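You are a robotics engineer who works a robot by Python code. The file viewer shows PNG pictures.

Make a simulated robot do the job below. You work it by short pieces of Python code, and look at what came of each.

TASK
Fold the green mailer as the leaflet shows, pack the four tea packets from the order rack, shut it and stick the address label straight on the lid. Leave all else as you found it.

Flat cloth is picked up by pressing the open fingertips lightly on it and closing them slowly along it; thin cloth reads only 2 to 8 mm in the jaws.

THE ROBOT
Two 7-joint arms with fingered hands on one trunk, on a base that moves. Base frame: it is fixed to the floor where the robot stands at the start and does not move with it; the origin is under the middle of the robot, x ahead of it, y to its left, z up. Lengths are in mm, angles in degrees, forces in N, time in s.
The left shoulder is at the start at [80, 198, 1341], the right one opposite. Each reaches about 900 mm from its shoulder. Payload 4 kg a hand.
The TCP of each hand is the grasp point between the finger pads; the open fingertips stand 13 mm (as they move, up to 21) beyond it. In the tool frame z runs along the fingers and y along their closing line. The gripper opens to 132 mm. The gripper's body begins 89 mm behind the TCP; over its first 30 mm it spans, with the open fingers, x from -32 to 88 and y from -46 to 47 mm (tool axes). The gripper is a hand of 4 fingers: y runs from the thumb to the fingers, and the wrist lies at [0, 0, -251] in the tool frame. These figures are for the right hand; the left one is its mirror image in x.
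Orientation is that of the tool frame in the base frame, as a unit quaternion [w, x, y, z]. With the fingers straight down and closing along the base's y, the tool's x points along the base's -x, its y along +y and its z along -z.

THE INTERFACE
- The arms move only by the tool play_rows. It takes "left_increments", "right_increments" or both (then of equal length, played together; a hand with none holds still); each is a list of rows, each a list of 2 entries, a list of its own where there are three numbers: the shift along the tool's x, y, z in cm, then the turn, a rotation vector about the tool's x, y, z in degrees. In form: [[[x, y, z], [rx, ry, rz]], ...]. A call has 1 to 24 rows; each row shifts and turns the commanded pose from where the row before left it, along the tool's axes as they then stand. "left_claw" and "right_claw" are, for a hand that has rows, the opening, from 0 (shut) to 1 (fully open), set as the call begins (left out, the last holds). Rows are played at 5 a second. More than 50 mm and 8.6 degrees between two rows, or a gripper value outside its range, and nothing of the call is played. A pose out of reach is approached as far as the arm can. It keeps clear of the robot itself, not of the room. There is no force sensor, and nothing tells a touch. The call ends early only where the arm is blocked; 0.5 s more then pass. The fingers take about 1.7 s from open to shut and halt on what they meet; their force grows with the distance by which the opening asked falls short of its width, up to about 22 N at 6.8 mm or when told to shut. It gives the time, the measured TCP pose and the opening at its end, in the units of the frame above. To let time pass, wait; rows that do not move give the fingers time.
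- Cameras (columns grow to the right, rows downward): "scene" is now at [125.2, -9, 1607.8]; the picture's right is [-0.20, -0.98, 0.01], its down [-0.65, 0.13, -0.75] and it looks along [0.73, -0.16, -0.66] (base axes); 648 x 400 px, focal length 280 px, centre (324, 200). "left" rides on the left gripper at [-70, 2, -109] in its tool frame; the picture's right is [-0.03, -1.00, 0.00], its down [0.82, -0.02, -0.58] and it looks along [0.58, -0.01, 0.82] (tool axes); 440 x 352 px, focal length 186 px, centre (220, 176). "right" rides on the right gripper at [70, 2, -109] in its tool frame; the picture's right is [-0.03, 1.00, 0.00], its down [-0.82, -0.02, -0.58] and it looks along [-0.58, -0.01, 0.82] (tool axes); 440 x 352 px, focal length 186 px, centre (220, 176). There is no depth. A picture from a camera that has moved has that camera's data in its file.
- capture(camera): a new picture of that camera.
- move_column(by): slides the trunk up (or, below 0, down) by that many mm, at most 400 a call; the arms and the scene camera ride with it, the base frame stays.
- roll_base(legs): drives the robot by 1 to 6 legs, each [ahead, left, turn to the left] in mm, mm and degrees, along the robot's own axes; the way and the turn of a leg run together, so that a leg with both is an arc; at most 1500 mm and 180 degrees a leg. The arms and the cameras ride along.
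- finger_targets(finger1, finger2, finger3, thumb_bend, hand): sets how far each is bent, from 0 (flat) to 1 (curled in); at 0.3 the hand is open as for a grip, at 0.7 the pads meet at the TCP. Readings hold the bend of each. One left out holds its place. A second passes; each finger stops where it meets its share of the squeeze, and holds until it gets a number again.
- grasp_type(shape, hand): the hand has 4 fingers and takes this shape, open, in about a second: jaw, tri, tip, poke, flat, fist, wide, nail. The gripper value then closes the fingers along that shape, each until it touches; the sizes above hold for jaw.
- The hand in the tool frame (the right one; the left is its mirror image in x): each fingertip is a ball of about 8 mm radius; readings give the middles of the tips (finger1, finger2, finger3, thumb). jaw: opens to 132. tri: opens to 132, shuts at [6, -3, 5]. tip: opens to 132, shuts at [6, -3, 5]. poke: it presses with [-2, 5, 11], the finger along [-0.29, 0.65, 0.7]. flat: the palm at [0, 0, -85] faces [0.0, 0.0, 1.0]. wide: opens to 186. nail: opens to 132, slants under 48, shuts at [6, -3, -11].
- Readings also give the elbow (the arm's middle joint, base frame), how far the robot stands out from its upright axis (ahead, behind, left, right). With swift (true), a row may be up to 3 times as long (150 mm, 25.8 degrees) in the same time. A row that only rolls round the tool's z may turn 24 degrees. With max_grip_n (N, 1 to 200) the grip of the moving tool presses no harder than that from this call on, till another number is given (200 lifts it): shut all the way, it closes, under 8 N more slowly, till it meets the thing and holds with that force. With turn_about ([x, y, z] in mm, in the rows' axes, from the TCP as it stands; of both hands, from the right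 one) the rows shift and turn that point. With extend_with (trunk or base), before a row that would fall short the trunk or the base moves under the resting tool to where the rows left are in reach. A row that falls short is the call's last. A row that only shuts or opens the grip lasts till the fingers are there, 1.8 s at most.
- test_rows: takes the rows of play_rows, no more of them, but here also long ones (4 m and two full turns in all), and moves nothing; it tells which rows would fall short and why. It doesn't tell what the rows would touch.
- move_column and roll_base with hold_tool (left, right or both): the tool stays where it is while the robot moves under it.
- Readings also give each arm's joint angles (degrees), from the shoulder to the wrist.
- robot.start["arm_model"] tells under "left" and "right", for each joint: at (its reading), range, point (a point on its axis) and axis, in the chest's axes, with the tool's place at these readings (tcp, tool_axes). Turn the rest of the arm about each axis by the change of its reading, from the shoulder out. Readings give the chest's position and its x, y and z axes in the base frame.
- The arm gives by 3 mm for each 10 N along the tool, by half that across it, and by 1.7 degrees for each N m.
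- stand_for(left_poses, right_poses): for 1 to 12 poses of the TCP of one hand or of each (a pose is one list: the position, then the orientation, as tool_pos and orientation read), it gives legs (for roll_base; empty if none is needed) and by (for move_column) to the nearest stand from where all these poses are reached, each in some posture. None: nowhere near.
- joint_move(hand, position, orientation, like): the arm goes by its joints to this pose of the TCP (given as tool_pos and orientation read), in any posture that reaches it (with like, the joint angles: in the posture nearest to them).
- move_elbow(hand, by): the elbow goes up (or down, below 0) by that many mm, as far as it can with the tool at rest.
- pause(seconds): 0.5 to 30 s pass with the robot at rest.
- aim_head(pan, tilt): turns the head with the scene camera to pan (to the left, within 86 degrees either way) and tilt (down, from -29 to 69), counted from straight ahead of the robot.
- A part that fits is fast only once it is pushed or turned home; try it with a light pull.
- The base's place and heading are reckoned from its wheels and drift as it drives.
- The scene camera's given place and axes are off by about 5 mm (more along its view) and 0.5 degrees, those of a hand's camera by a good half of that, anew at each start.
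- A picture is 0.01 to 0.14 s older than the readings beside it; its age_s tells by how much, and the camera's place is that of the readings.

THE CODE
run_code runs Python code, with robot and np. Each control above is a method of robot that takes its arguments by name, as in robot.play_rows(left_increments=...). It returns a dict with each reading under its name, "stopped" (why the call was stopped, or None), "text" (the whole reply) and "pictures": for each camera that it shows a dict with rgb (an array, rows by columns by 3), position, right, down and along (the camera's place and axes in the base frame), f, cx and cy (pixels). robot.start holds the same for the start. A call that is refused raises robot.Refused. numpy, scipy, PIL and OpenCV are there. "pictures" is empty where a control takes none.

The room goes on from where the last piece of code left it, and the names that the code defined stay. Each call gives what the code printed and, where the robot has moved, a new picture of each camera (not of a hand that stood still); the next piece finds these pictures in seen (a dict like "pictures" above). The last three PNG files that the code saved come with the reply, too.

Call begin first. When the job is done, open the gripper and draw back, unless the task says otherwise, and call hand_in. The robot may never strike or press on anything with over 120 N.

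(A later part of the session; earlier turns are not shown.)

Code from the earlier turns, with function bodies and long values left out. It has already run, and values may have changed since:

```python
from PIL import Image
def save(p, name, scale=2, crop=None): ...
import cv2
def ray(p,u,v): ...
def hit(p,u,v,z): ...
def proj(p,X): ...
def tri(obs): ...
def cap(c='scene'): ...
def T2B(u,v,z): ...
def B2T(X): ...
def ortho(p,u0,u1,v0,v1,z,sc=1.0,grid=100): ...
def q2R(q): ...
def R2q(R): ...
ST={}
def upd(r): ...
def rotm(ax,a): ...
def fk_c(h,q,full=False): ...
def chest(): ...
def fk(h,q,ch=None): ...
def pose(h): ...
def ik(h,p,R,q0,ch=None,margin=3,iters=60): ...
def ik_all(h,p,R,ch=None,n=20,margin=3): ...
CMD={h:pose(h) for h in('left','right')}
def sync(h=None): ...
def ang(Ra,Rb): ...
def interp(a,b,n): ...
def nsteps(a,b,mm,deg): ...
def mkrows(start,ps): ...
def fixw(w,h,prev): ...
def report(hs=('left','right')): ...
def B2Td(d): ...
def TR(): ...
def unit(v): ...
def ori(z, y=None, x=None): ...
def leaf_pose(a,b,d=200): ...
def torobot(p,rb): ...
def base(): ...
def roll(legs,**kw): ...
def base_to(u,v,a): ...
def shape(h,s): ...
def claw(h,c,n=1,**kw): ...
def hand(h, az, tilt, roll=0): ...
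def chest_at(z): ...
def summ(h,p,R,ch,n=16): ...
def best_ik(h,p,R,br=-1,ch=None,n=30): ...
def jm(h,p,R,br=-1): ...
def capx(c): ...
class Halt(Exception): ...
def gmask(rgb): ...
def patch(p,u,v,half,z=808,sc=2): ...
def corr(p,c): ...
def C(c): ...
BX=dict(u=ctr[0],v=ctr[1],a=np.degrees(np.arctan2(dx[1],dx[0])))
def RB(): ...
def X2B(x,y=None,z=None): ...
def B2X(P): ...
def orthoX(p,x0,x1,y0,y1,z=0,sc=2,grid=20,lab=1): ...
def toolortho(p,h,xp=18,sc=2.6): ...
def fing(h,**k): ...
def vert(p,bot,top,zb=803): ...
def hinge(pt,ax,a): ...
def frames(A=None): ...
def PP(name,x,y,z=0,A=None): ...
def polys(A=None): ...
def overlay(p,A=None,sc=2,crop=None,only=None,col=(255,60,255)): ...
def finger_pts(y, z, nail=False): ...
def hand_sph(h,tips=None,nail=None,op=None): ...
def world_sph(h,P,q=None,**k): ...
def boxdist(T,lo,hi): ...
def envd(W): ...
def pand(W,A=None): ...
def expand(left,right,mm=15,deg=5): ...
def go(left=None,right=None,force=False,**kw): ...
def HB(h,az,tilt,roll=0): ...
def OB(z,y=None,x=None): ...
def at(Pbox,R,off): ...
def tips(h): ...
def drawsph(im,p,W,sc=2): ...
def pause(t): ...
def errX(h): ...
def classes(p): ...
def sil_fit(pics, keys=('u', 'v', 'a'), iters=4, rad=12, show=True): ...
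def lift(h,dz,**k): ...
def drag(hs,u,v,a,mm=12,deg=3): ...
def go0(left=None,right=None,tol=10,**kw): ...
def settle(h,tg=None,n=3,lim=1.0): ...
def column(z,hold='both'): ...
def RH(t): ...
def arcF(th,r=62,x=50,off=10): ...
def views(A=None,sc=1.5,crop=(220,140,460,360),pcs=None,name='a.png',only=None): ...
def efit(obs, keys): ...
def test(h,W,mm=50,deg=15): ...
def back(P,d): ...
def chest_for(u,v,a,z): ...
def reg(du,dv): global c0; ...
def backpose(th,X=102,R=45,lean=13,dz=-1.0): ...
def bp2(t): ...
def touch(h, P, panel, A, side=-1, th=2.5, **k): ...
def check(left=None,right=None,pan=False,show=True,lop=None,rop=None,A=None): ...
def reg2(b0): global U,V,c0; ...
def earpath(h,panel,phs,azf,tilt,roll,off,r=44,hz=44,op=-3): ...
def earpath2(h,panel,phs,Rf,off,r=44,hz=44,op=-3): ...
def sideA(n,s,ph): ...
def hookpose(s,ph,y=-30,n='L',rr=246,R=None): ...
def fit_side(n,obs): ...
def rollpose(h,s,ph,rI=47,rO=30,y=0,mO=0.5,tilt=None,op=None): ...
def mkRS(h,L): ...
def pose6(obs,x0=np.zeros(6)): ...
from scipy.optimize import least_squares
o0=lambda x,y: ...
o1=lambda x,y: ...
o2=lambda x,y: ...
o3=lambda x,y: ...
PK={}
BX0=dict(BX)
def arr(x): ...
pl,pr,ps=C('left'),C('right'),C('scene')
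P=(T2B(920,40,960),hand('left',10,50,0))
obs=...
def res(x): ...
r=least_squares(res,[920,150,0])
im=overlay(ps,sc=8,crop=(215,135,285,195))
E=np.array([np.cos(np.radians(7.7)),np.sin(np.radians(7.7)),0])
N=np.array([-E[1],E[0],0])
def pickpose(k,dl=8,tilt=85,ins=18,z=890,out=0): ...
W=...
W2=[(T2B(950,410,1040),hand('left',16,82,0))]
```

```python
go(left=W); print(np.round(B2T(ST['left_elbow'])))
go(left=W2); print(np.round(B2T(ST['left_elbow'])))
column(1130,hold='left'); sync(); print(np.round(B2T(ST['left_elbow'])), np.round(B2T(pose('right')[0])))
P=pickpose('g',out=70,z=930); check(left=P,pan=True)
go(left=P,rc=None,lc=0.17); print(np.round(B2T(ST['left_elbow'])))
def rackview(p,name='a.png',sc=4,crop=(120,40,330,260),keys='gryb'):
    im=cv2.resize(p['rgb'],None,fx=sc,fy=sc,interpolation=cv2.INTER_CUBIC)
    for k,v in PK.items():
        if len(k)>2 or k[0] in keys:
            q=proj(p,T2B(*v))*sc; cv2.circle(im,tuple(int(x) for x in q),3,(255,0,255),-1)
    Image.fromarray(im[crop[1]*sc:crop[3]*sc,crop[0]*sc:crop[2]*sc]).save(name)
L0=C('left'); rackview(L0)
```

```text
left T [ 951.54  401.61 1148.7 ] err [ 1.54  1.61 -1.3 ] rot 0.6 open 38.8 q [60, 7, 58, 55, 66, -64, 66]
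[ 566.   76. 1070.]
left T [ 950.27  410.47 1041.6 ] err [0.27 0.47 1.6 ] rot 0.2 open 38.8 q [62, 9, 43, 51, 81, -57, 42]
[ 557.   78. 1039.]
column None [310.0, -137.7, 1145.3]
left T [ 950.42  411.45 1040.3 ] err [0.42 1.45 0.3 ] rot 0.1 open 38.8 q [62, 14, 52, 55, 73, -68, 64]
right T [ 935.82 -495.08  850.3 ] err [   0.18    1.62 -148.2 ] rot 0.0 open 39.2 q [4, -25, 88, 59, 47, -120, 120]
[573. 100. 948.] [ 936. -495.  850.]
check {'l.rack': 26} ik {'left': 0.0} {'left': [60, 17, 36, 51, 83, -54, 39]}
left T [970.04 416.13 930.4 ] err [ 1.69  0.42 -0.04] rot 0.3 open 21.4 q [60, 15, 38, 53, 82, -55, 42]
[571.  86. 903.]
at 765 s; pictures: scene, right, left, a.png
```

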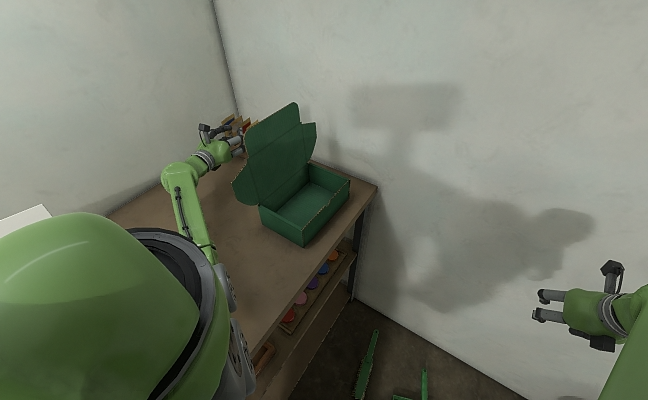

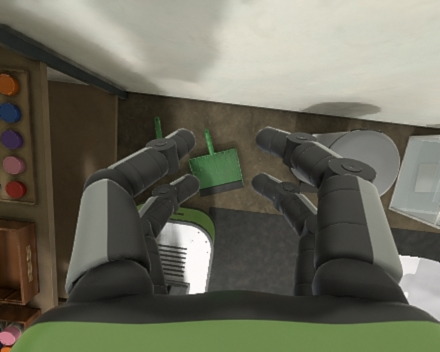

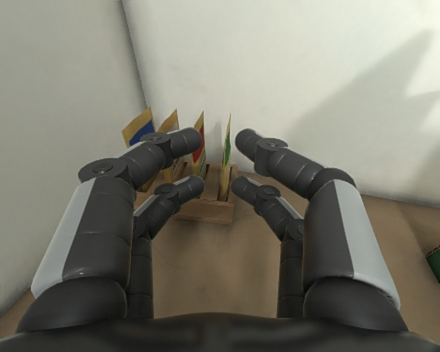

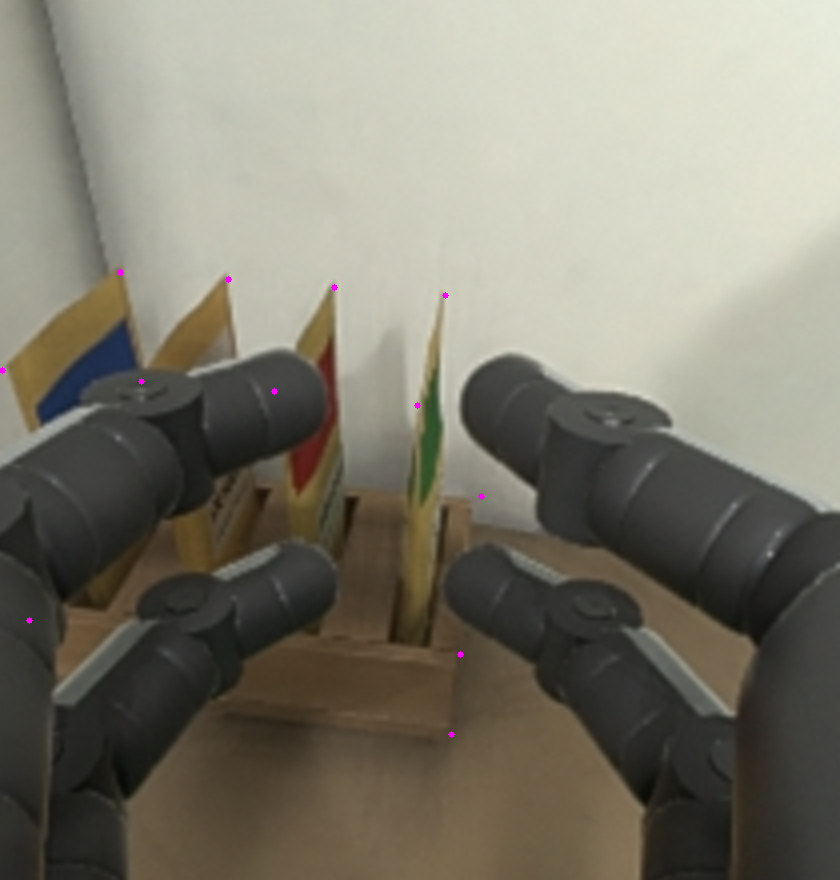

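```python
r=upd(robot.move_elbow(hand='left',by=45)); print(r['stopped'],np.round(B2T(ST['left_elbow'])),ST['left_joint angles'],ST['chest position']); sync()
def pkd(P,keys='gryb',op=None):
    W=world_sph('left',P,op=op); X=np.array([B2T(w) for w in W[:,:3]]); out={}
    for k in keys:
        c=(PK[k+'L']+PK[k+'R'])/2; L=np.c_[(X-c)@E,(X-c)@N,X[:,2]]
        out[k]=round(float((boxdist(L,[-34,-4,808],[34,4,921])-W[:,3]).min()),1)
    c=(PK['gL']+PK['gR'])/2; L=np.c_[(X-c)@E,(X-c)@N,X[:,2]]
    out['rack']=round(float((boxdist(L,[-41,-16,800],[41,122,844])-W[:,3]).min()),1); out['back']=round(float((579-X[:,1]-W[:,3]).min()))
    return out
for dl in (5,10,15,20): print(dl,pkd(pickpose('g',dl)),pkd(pickpose('b',dl),'b'))
go(left=pickpose('g',10,out=45),mm=10,force=True); settle('left'); print(np.round(B2T(ST['left_elbow'])))
L0=C('left'); rackview(L0)
```

```text
None [568.  82. 922.] [60.1, 13.4, 40.7, 48.3, 84.4, -53.4, 36.7] [308.8, -138.9, 1154.6]
5 {'g': 6.0, 'r': -4.4, 'y': 25.0, 'b': 56.3, 'rack': 19.6, 'back': 107} {'b': 6.0, 'rack': 19.4, 'back': 3}
10 {'g': 5.7, 'r': -1.5, 'y': 28.5, 'b': 62.0, 'rack': 19.5, 'back': 112} {'b': 5.7, 'rack': 19.4, 'back': 8}
15 {'g': 5.3, 'r': 1.4, 'y': 32.2, 'b': 66.8, 'rack': 19.5, 'back': 117} {'b': 5.3, 'rack': 19.4, 'back': 13}
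20 {'g': 4.7, 'r': 3.1, 'y': 35.1, 'b': 70.4, 'rack': 19.5, 'back': 122} {'b': 4.7, 'rack': 19.4, 'back': 19}
left T [990.94 420.75 891.4 ] err [-2.24  1.86  0.96] rot 0.1 open 21.7 q [58, 18, 34, 46, 86, -47, 30]
[581.  87. 912.]
at 768 s; pictures: scene, left, a.png
```

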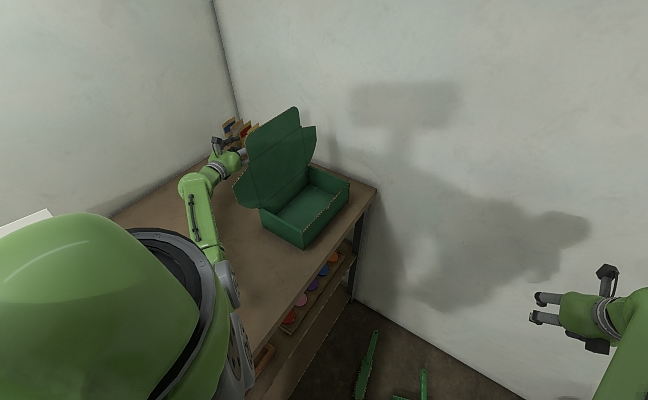

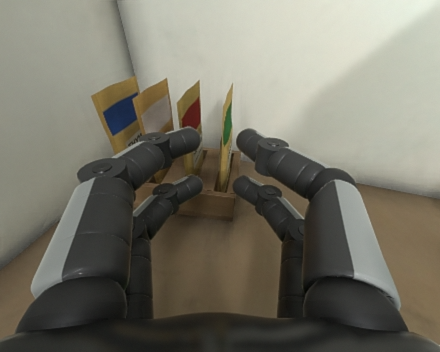

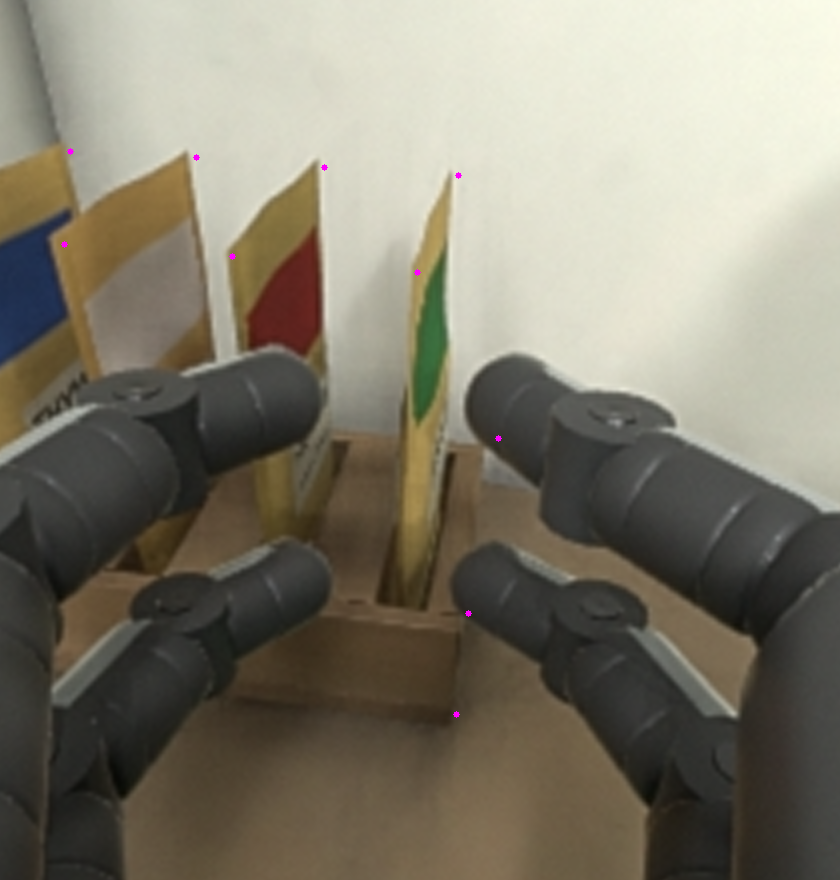

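```python
for k in list(PK):
    PK[k]=PK[k]+N*0.8
print(pkd(pickpose('g',14,ins=15),op=18))
go(left=pickpose('g',14,ins=15,out=25),lc=18/132,mm=6,force=True); settle('left')
go(left=pickpose('g',14,ins=15),mm=5,force=True); settle('left')
La=C('left')
claw('left',0,8,max_grip_n=5)
print(ST['left_opening'],ST['left_fingertips'],errX('left')); Lb=C('left')
lift('left',20,mm=5); Lc=C('left')
def strip(ps,crop=(120,40,330,260),sc=2.6,name='a.png'):
    Image.fromarray(np.hstack([cv2.resize(p['rgb'][crop[1]:crop[3],crop[0]:crop[2]],None,fx=sc,fy=sc,interpolation=cv2.INTER_CUBIC) for p in ps])).save(name)
strip([La,Lb,Lc])
```

```text
{'g': 3.1, 'r': 4.2, 'y': 34.3, 'b': 68.6, 'rack': 20.1, 'back': 117}
left T [1008.73  420.64  890.2 ] err [-1.29 -1.   -0.24] rot 0.4 open 17.5 q [55, 18, 34, 46, 79, -40, 32]
left T [1032.19  424.65  889.6 ] err [-2.62 -0.34 -0.84] rot 0.4 open 17.6 q [53, 24, 30, 42, 81, -37, 28]
0.9 [[-18.6, 5.2, 5.3], [17.8, 9.7, 6.5], [17.9, -9.7, 5.7], [-18.2, -7.3, 4.5]] [ 0.08 -0.61 -1.54]
left T [1033.79  425.33  910.  ] err [-1.01  0.34 -0.44] rot 0.2 open 0.8 q [53, 22, 34, 43, 76, -38, 35]
at 778 s; pictures: scene, left, a.png
```

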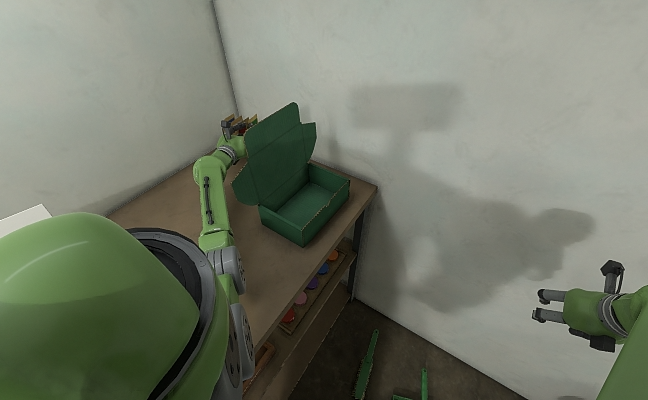

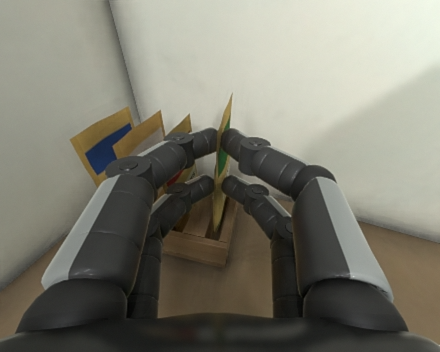

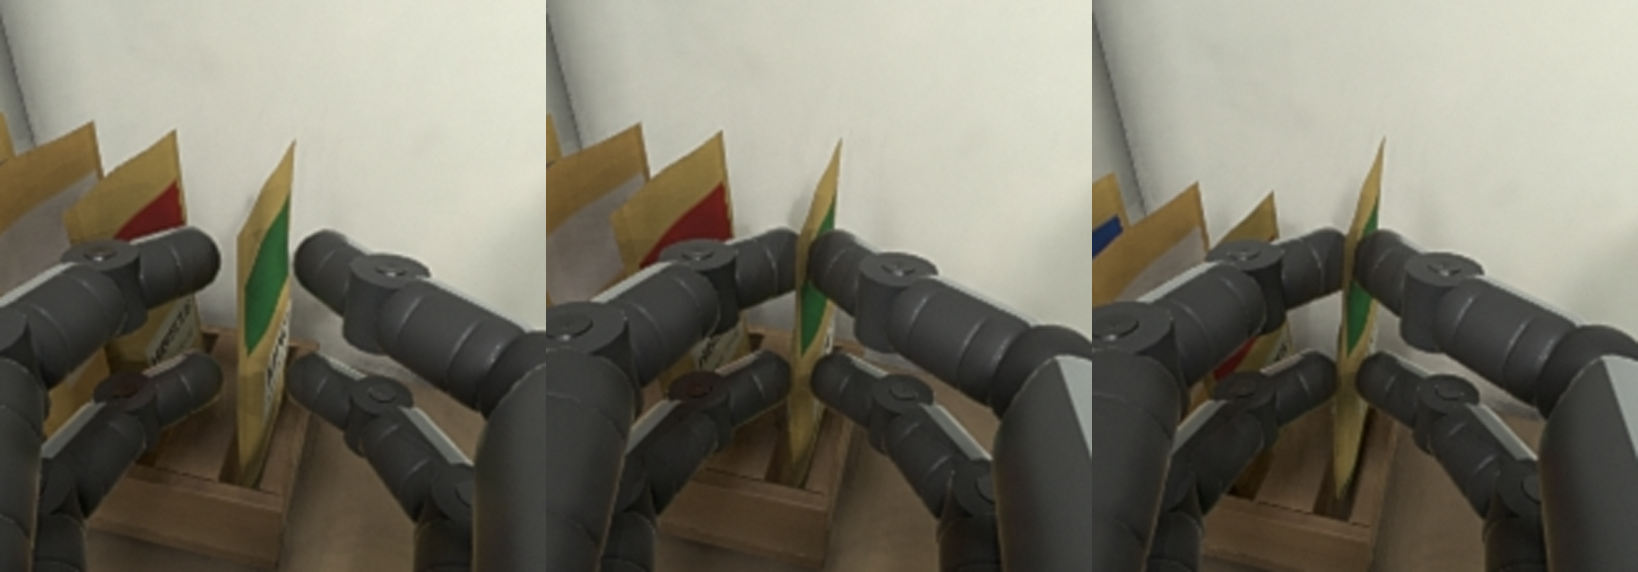

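```python
def carry1():
    lift('left',40,mm=6)
    p=CMD['left']; go(left=(p[0]+TR()@(-E*75+np.array([0,0,25.])),p[1]),mm=10,force=True)
    La=C('left')
    go(left=(T2B(950,410,1060),hand('left',16,82,0)))
    column(1280,hold='left'); sync()
    go(left=(T2B(950,390,1180),hand('left',18,80,90)),deg=8)
    return La
La=carry1(); Lb=C('left'); strip([La,Lb],crop=(60,20,380,300),sc=2.5)
print(np.round(B2T(ST['left_elbow'])),ST['left_fingertips'])
def placepose(x=5,y=-15,z=42,t=52): return (X2B(x,y,z),HB('left',0,t,90))
W=[(T2B(985,230,1170),hand('left',12,72,90)),(X2B(50,-35,320),HB('left',5,62,90)),(X2B(15,-30,170),HB('left',0,52,90)),placepose(5,-15,100)]
check(left=W,pan=True); test('left',W)
for t in (45,50,55): print(t,{k:v for k,v in pand(world_sph('left',placepose(10,-15,42,t),op=20)).items() if v[0]<15})
```

```text
left T [1033.89  423.17  948.9 ] err [-0.92 -1.82 -1.54] rot 0.3 open 0.8 q [53, 21, 40, 43, 70, -41, 44]
left T [958.44 416.57 971.8 ] err [-2.04  1.63 -3.64] rot 0.2 open 0.8 q [59, 7, 52, 53, 71, -51, 52]
left T [ 946.79  410.65 1057.6 ] err [-3.21  0.65 -2.4 ] rot 0.2 open 0.8 q [62, 13, 60, 50, 73, -69, 65]
column None [310.9, -140.6, 1269.6]
left T [ 947.28  411.51 1056.7 ] err [-2.72  1.51 -3.3 ] rot 0.3 open 0.8 q [62, 7, 52, 46, 81, -58, 43]
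right T [ 934.98 -495.45  991.6 ] err [ -0.98  -0.35 141.6 ] rot 0.1 open 39.2 q [4, -23, 88, 59, 49, -124, 122]
left T [ 950.48  390.19 1181.7 ] err [0.48 0.19 1.7 ] rot 0.7 open 0.8 q [60, 12, 52, 63, 67, -72, -17]
[ 574.   89. 1069.] [[-18.6, 5.2, 5.3], [17.8, 9.7, 6.5], [17.9, -9.7, 5.7], [-18.2, -7.3, 4.5]]
check {} ik {'left': 0.3} {'left': [37, -26, 52, 83, 53, -80, -15]}
every row is in reach
45 {'tL': (13.8, 36), 'iL': (13.8, 36)}
50 {'eFL': (13.6, 36), 'sL': (9.6, 42), 'tL': (4.8, 36), 'iL': (4.8, 42)}
55 {'eFL': (4.9, 36), 'eBL': (12.9, 42), 'sL': (-1.3, 43), 'tL': (-3.3, 36), 'iL': (-3.3, 36)}
at 789 s; pictures: scene, right, left, a.png
```

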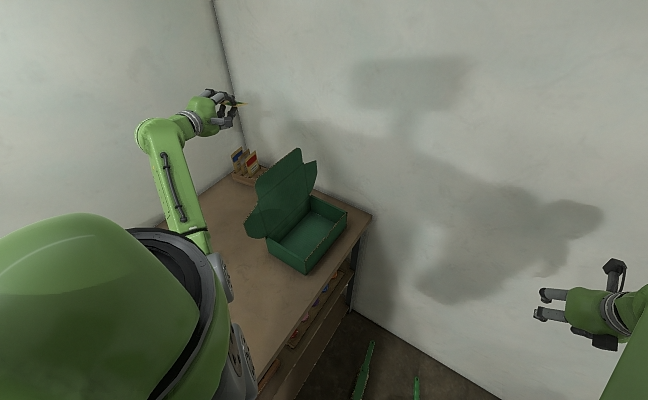

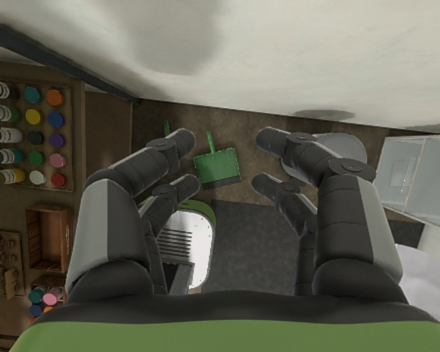

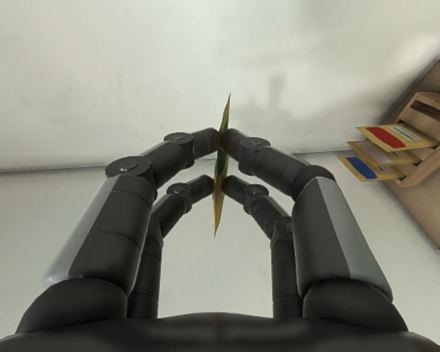

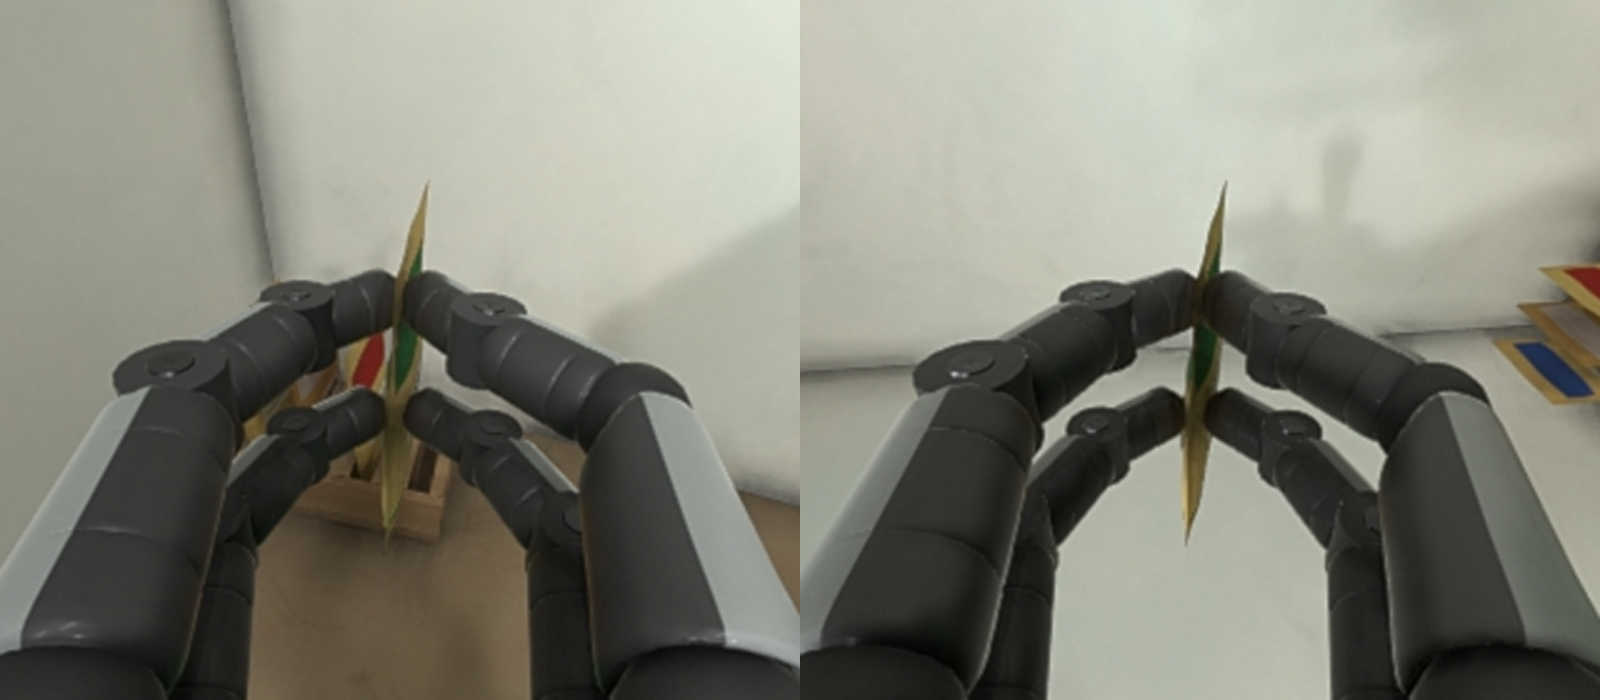

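```python
def placepose(x=10,y=-12,z=47,t=48): return (X2B(x,y,z),HB('left',0,t,90)@rotm([0,1,0],np.radians(5)))
WP=[(T2B(985,230,1175),hand('left',12,72,90)),(X2B(50,-45,330),HB('left',5,62,90)),(X2B(15,-35,170),placepose()[1]),placepose(10,-14,105)]
go(left=WP); print(np.round(B2T(ST['left_elbow'])))
La=C('left'); S1=C('scene')
go(left=placepose(),mm=6,force=True); settle('left')
pcs=views(crop=(220,130,400,300))
```

```text
left T [935.23 103.17 908.8 ] err [-1.38  1.94 -1.2 ] rot 0.6 open 0.8 q [33, -28, 56, 84, 44, -81, -8]
[492. -66. 994.]
left T [935.21 101.67 852.5 ] err [-1.45 -1.56  0.5 ] rot 0.6 open 0.8 q [32, -27, 49, 81, 42, -71, -15]
at 797 s; pictures: scene, left, a.png
```

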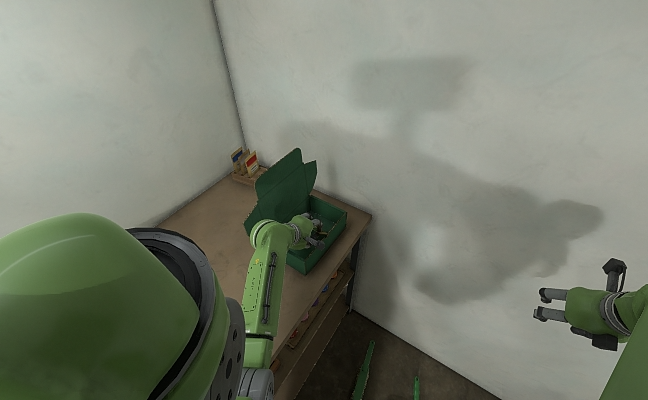

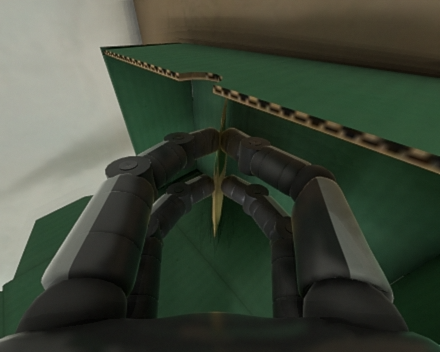

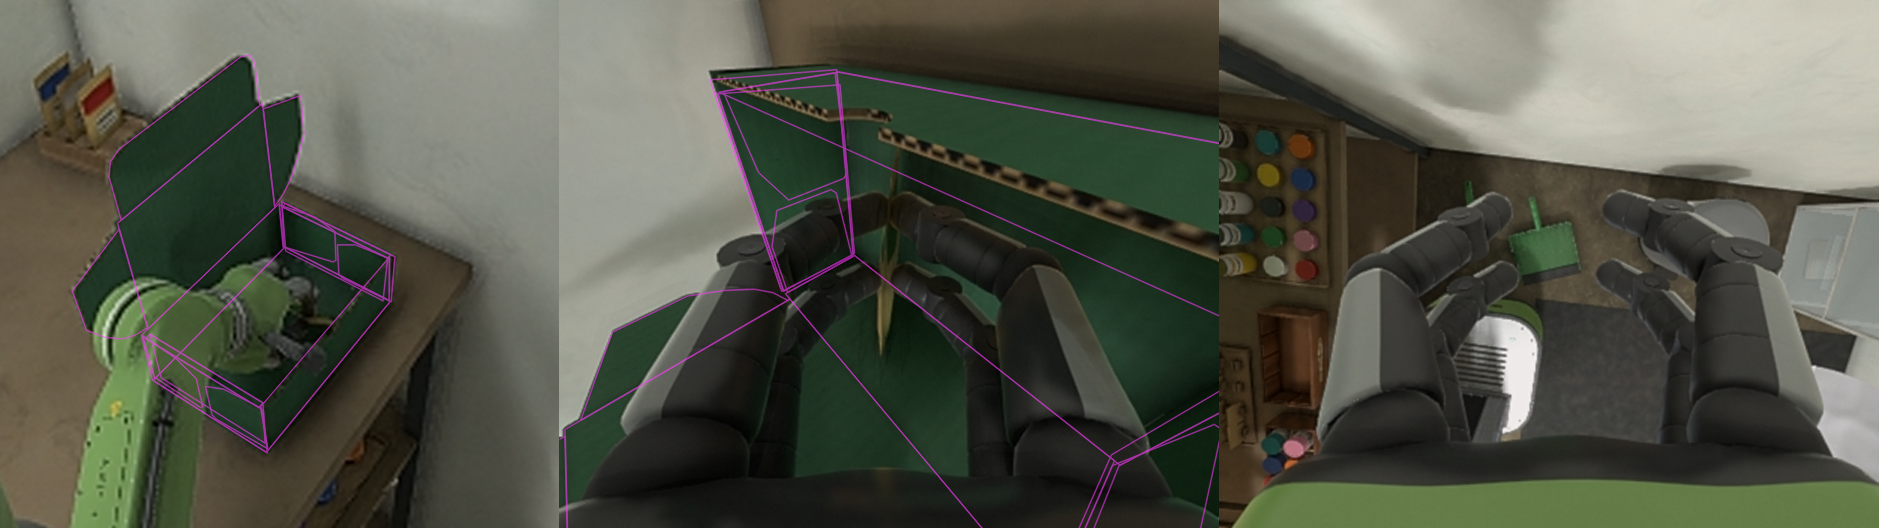

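```python
def release(x=10,y=-12,z=44):
    go(left=placepose(x,y,z),mm=3,force=True,quiet=True)
    claw('left',0.15,4)
    La=C('left')
    go(left=placepose(x-12,y,z+5),mm=3,force=True,quiet=True)
    go(left=placepose(x-30,y,z+28),mm=4,force=True,quiet=True)
    Lb=C('left')
    go(left=[placepose(x-30,y-5,z+70),(X2B(30,-20,170),HB('left',0,45,60))],mm=12,force=True)
    return La,Lb
La,Lb=release(); Lc=C('left'); strip([La,Lb,Lc],crop=(60,20,380,300),sc=1.9,name='b.png')
save(C('scene'),'a.png',5,(240,140,380,290))
```

```text
left T [957.38  97.44 975.6 ] err [0.94 2.74 0.6 ] rot 0.3 open 18.9 q [32, -23, 70, 74, 52, -97, 32]
at 806 s; pictures: scene, left, b.png, a.png
```

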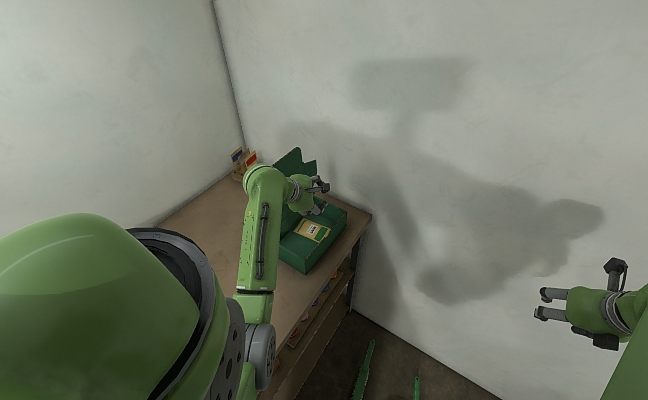

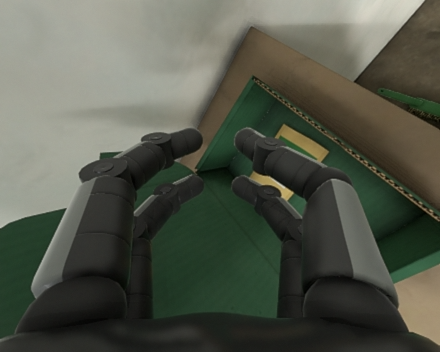

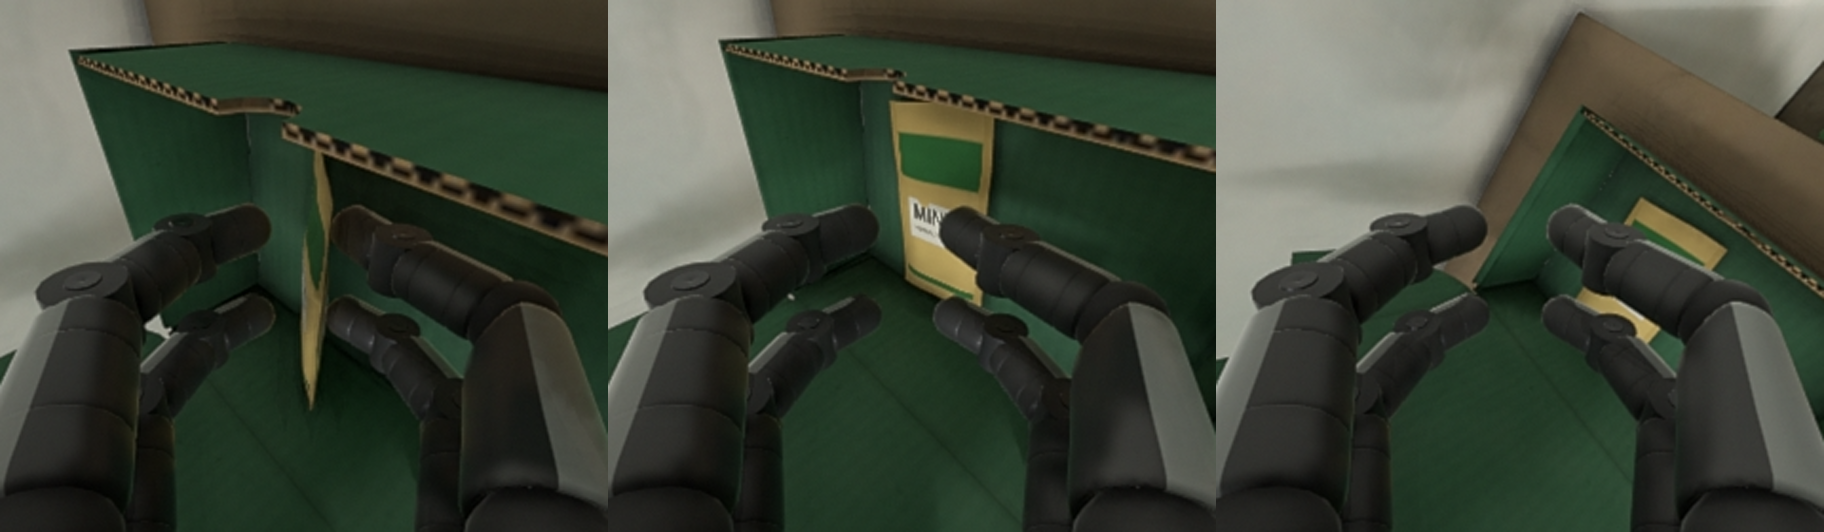

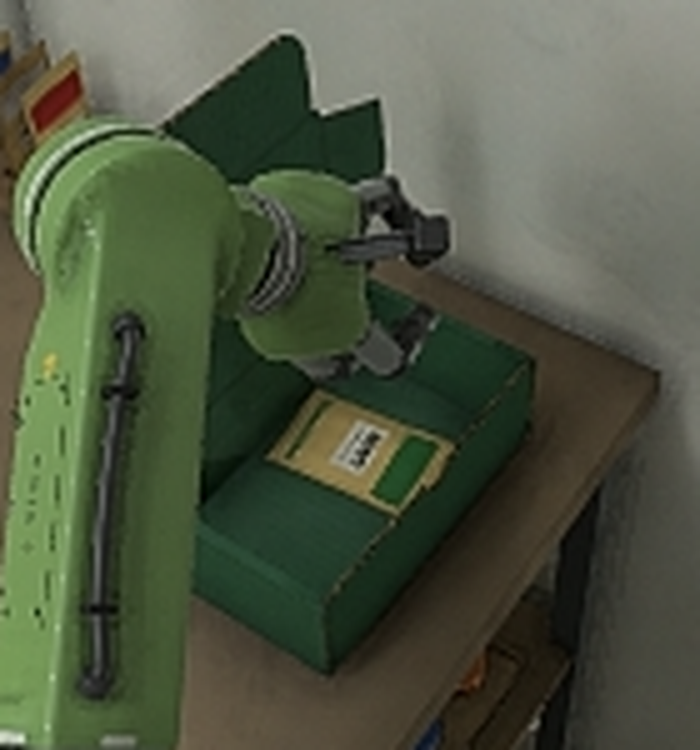

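```python
ps=C('scene')
print([np.round(B2X(hit(ps,240+x/5,140+y/5,809))).tolist() for x,y in((268,458),(313,388),(455,445),(398,512))])
def torack(k,zc=1150,dl=14):
    W=[(X2B(60,-45,320),HB('left',6,62,30)),(T2B(990,230,1175),hand('left',14,75,0)),(T2B(950,400,1150),hand('left',20,80,0)),(T2B(950,410,1040),hand('left',16,82,0))]
    check(left=W,pan=True); go(left=W,deg=8)
    column(zc,hold='left'); sync()
    P=pickpose(k,dl,ins=15,out=70,z=940); check(left=P,pan=True); go(left=P,lc=18/132); print('elbow',np.round(B2T(ST['left_elbow'])))
    go(left=pickpose(k,dl,ins=15,out=40),mm=10,force=True); settle('left'); print('elbow',np.round(B2T(ST['left_elbow'])),ST['chest position'])
    p=C('left'); rackview(p); return p
L0=torack('r'); print(pkd(pickpose('r',14,ins=15),'ryb'))
```

```text
[[-8.0, 56.0, 4.0], [58.0, 70.0, 4.0], [72.0, -40.0, 4.0], [5.0, -40.0, 4.0]]
check {} ik {'left': 0.3} {'left': [61, 12, 43, 48, 82, -56, 40]}
left T [ 950.04  411.79 1039.5 ] err [ 0.04  1.79 -0.5 ] rot 0.3 open 18.9 q [62, 9, 46, 48, 82, -57, 41]
column None [309.2, -138.6, 1158.2]
left T [ 951.48  411.35 1040.5 ] err [1.48 1.35 0.5 ] rot 0.4 open 18.9 q [62, 12, 54, 53, 74, -66, 62]
right T [ 935.52 -495.18  870.8 ] err [   0.54    0.27 -120.8 ] rot 0.0 open 39.2 q [4, -22, 85, 62, 49, -124, 122]
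check {'l.rack': 32} ik {'left': 0.0} {'left': [60, 19, 35, 47, 80, -47, 37]}
left T [961.72 451.05 937.3 ] err [ 0.24  0.9  -3.14] rot 0.3 open 17.0 q [61, 17, 37, 50, 79, -49, 39]
elbow [571.  96. 921.]
left T [990.58 455.3  888.  ] err [-0.64  1.13 -2.44] rot 0.3 open 17.0 q [58, 25, 26, 44, 86, -43, 26]
elbow [591. 106. 921.] [310.9, -138.5, 1151.3]
{'r': 3.9, 'y': 1.7, 'b': 34.9, 'rack': 20.0, 'back': 82}
at 819 s; pictures: scene, right, left, a.png
```

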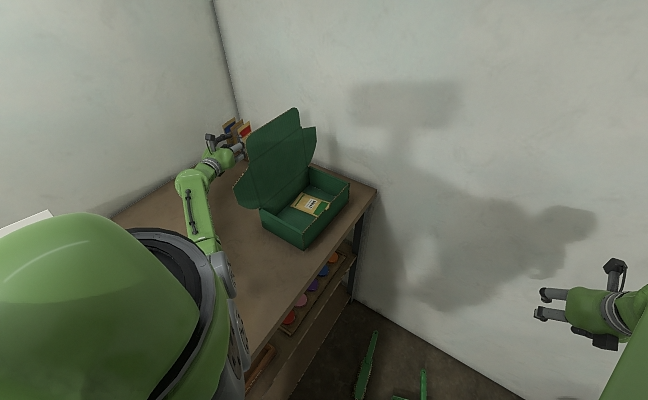

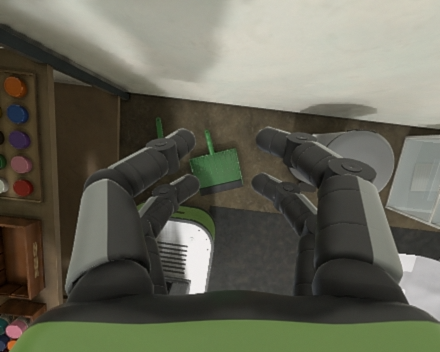

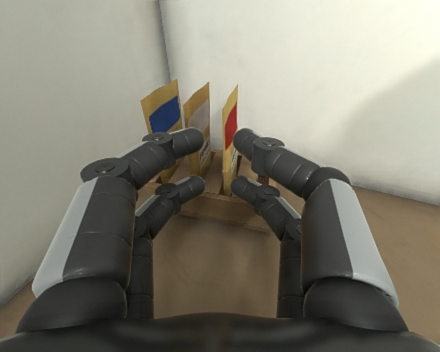

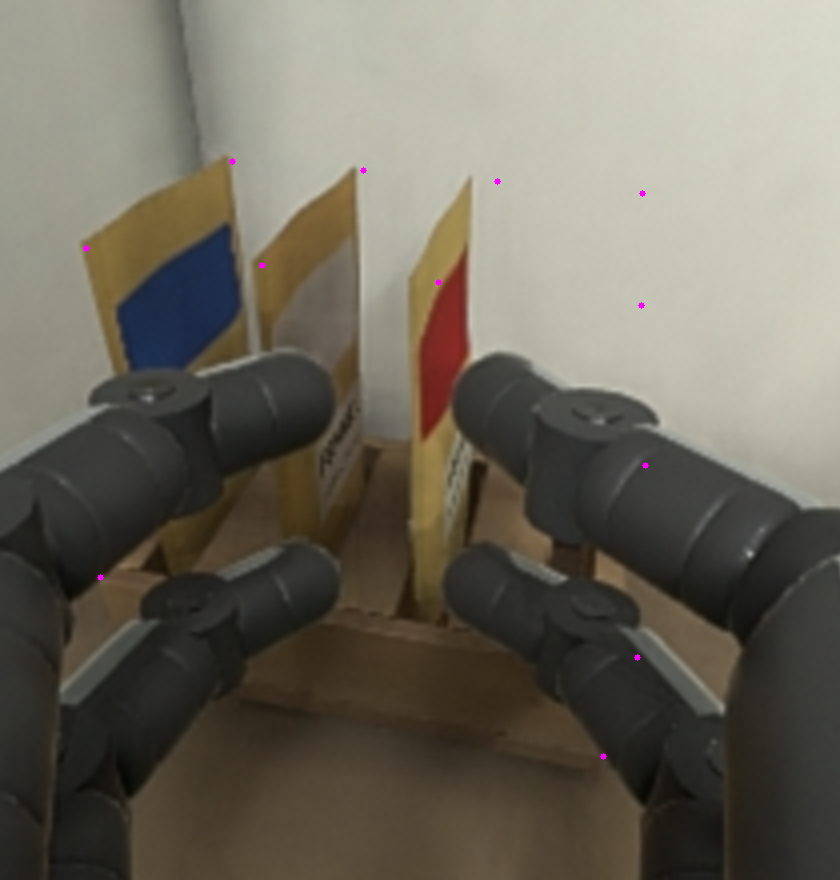

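```python
for k in ('rL','rR'): PK[k]=PK[k]+N*3.0
def grab(k,dl,ins=15):
    print(pkd(pickpose(k,dl,ins=ins),'gryb'['gryb'.index(k):]))
    go(left=pickpose(k,dl,ins=ins,out=25),mm=6,force=True); settle('left')
    go(left=pickpose(k,dl,ins=ins),mm=5,force=True); settle('left')
    La=C('left'); claw('left',0,8,max_grip_n=5)
    print(ST['left_opening'],ST['left_fingertips'],errX('left')); Lb=C('left')
    lift('left',20,mm=5); strip([La,Lb,C('left')])
grab('r',17)
```

```text
{'r': 3.6, 'y': -0.6, 'b': 33.8, 'rack': 20.0, 'back': 82}
left T [1005.83  460.87  891.7 ] err [0.05 1.96 1.26] rot 0.4 open 17.0 q [56, 26, 26, 42, 81, -36, 27]
left T [1028.24  461.9   888.6 ] err [-2.31 -0.36 -1.84] rot 0.3 open 17.0 q [54, 32, 21, 40, 84, -33, 22]
0.1 [[-18.2, 7.8, 4.7], [17.9, 10.4, 4.8], [17.7, -9.4, 4.9], [-17.3, -5.0, 5.4]] [-0.12  0.51 -0.84]
left T [1028.84  461.59  908.7 ] err [-1.72 -0.67 -1.74] rot 0.4 open 0.1 q [54, 30, 26, 39, 80, -35, 28]
at 828 s; pictures: scene, left, a.png
```

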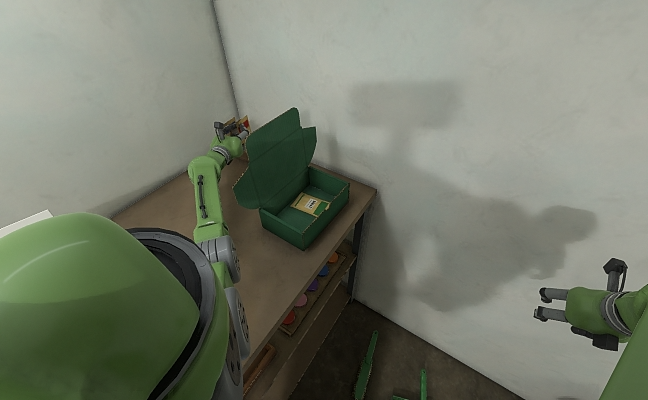

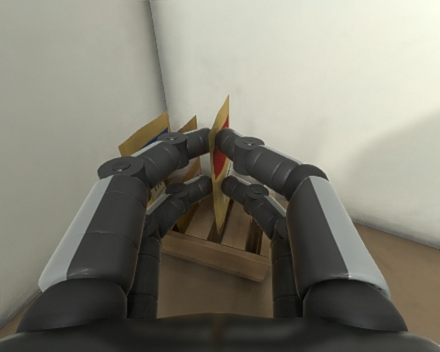

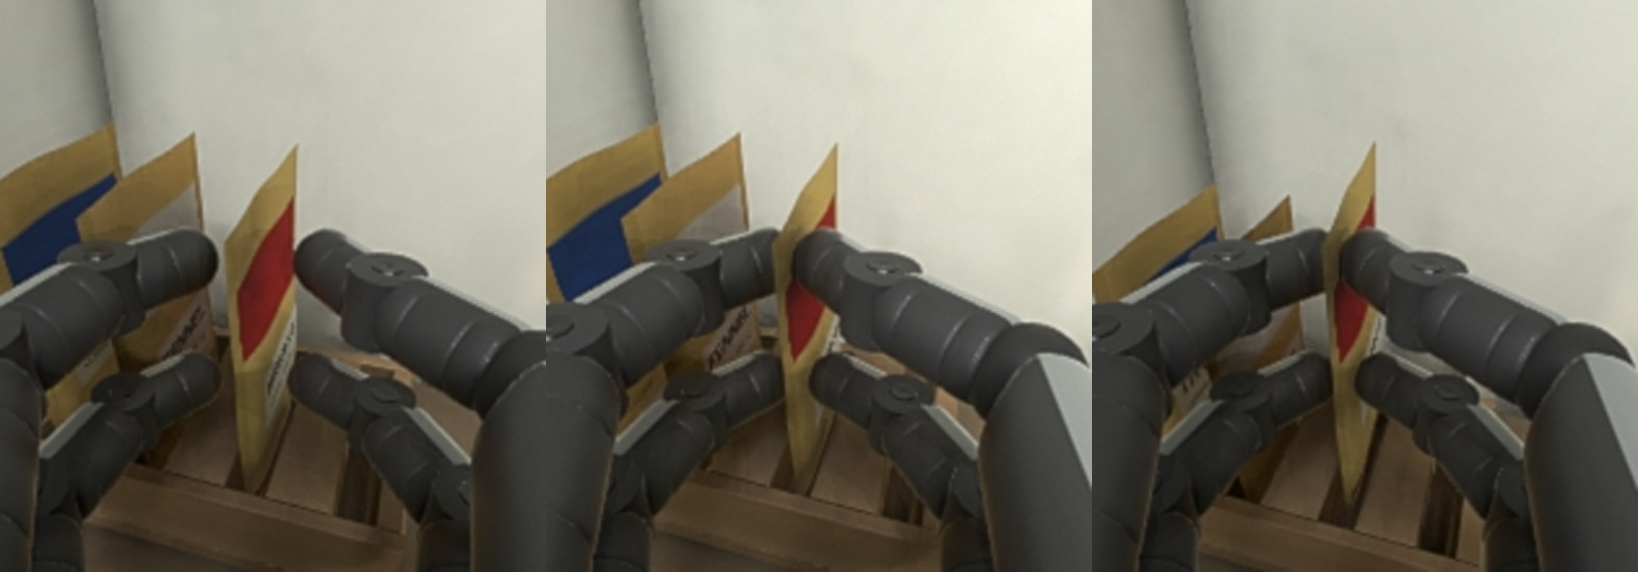

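```python
def place(x,y,z,t=46):
    W=[(T2B(985,230,1175),hand('left',12,72,90)),(X2B(50,-45,330),HB('left',5,62,90)),(X2B(15,-35,170),placepose(t=t)[1]),placepose(x,y,z+50,t)]
    go(left=W,quiet=True)
    print({k:v for k,v in pand(world_sph('left',placepose(x,y,z,t),op=20)).items() if v[0]<15})
    go(left=placepose(x,y,z,t),mm=5,force=True); settle('left')
    L0=C('left'); claw('left',0.15,4); La=C('left')
    go(left=placepose(x-10,y,z+5,t),mm=3,force=True,quiet=True)
    go(left=placepose(x-26,y,z+28,t),mm=4,force=True,quiet=True)
    Lb=C('left')
    go(left=[placepose(x-26,y-5,z+70,t),(X2B(30,-20,175),HB('left',0,45,60))],mm=12,force=True)
    strip([L0,La,Lb],crop=(60,20,380,300),sc=1.9,name='b.png'); save(C('scene'),'a.png',5,(220,140,380,290))
La=carry1(); print(ST['left_fingertips']); Lb=C('left'); strip([La,Lb],crop=(60,20,380,300),sc=2,name='c.png')
place(-3,-13,55)
```

```text
left T [1029.9   463.36  950.5 ] err [-0.66  1.1   0.06] rot 0.4 open 0.1 q [54, 29, 33, 39, 73, -37, 38]
left T [955.31 450.33 975.2 ] err [-0.92 -1.88 -0.24] rot 0.3 open 0.1 q [60, 13, 47, 49, 71, -48, 48]
left T [ 947.38  411.2  1062.7 ] err [-2.62  1.2   2.7 ] rot 0.1 open 0.1 q [62, 13, 59, 50, 74, -68, 64]
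column None [310.4, -138.4, 1271.8]
left T [ 947.66  411.66 1062.5 ] err [-2.34  1.66  2.5 ] rot 0.2 open 0.1 q [62, 7, 52, 47, 81, -59, 44]
right T [ 935.06 -495.39  999.6 ] err [ -0.46  -0.21 128.8 ] rot 0.0 open 39.2 q [4, -23, 89, 58, 50, -125, 123]
left T [ 949.16  388.6  1180.4 ] err [-0.84 -1.4   0.4 ] rot 0.3 open 0.1 q [60, 11, 52, 64, 67, -71, -17]
[[-18.2, 7.8, 4.7], [17.9, 10.4, 4.8], [18.0, -10.2, 4.7], [-17.3, -5.0, 5.4]]
{}
left T [924.05 101.69 860.4 ] err [ 0.41 -0.89  0.4 ] rot 0.6 open 0.1 q [33, -29, 51, 83, 42, -75, -13]
left T [955.42  90.8  980.7 ] err [-1.02 -3.9   0.7 ] rot 0.1 open 18.4 q [31, -24, 71, 75, 52, -98, 33]
at 856 s; pictures: scene, right, left, c.png, b.png, a.png
```

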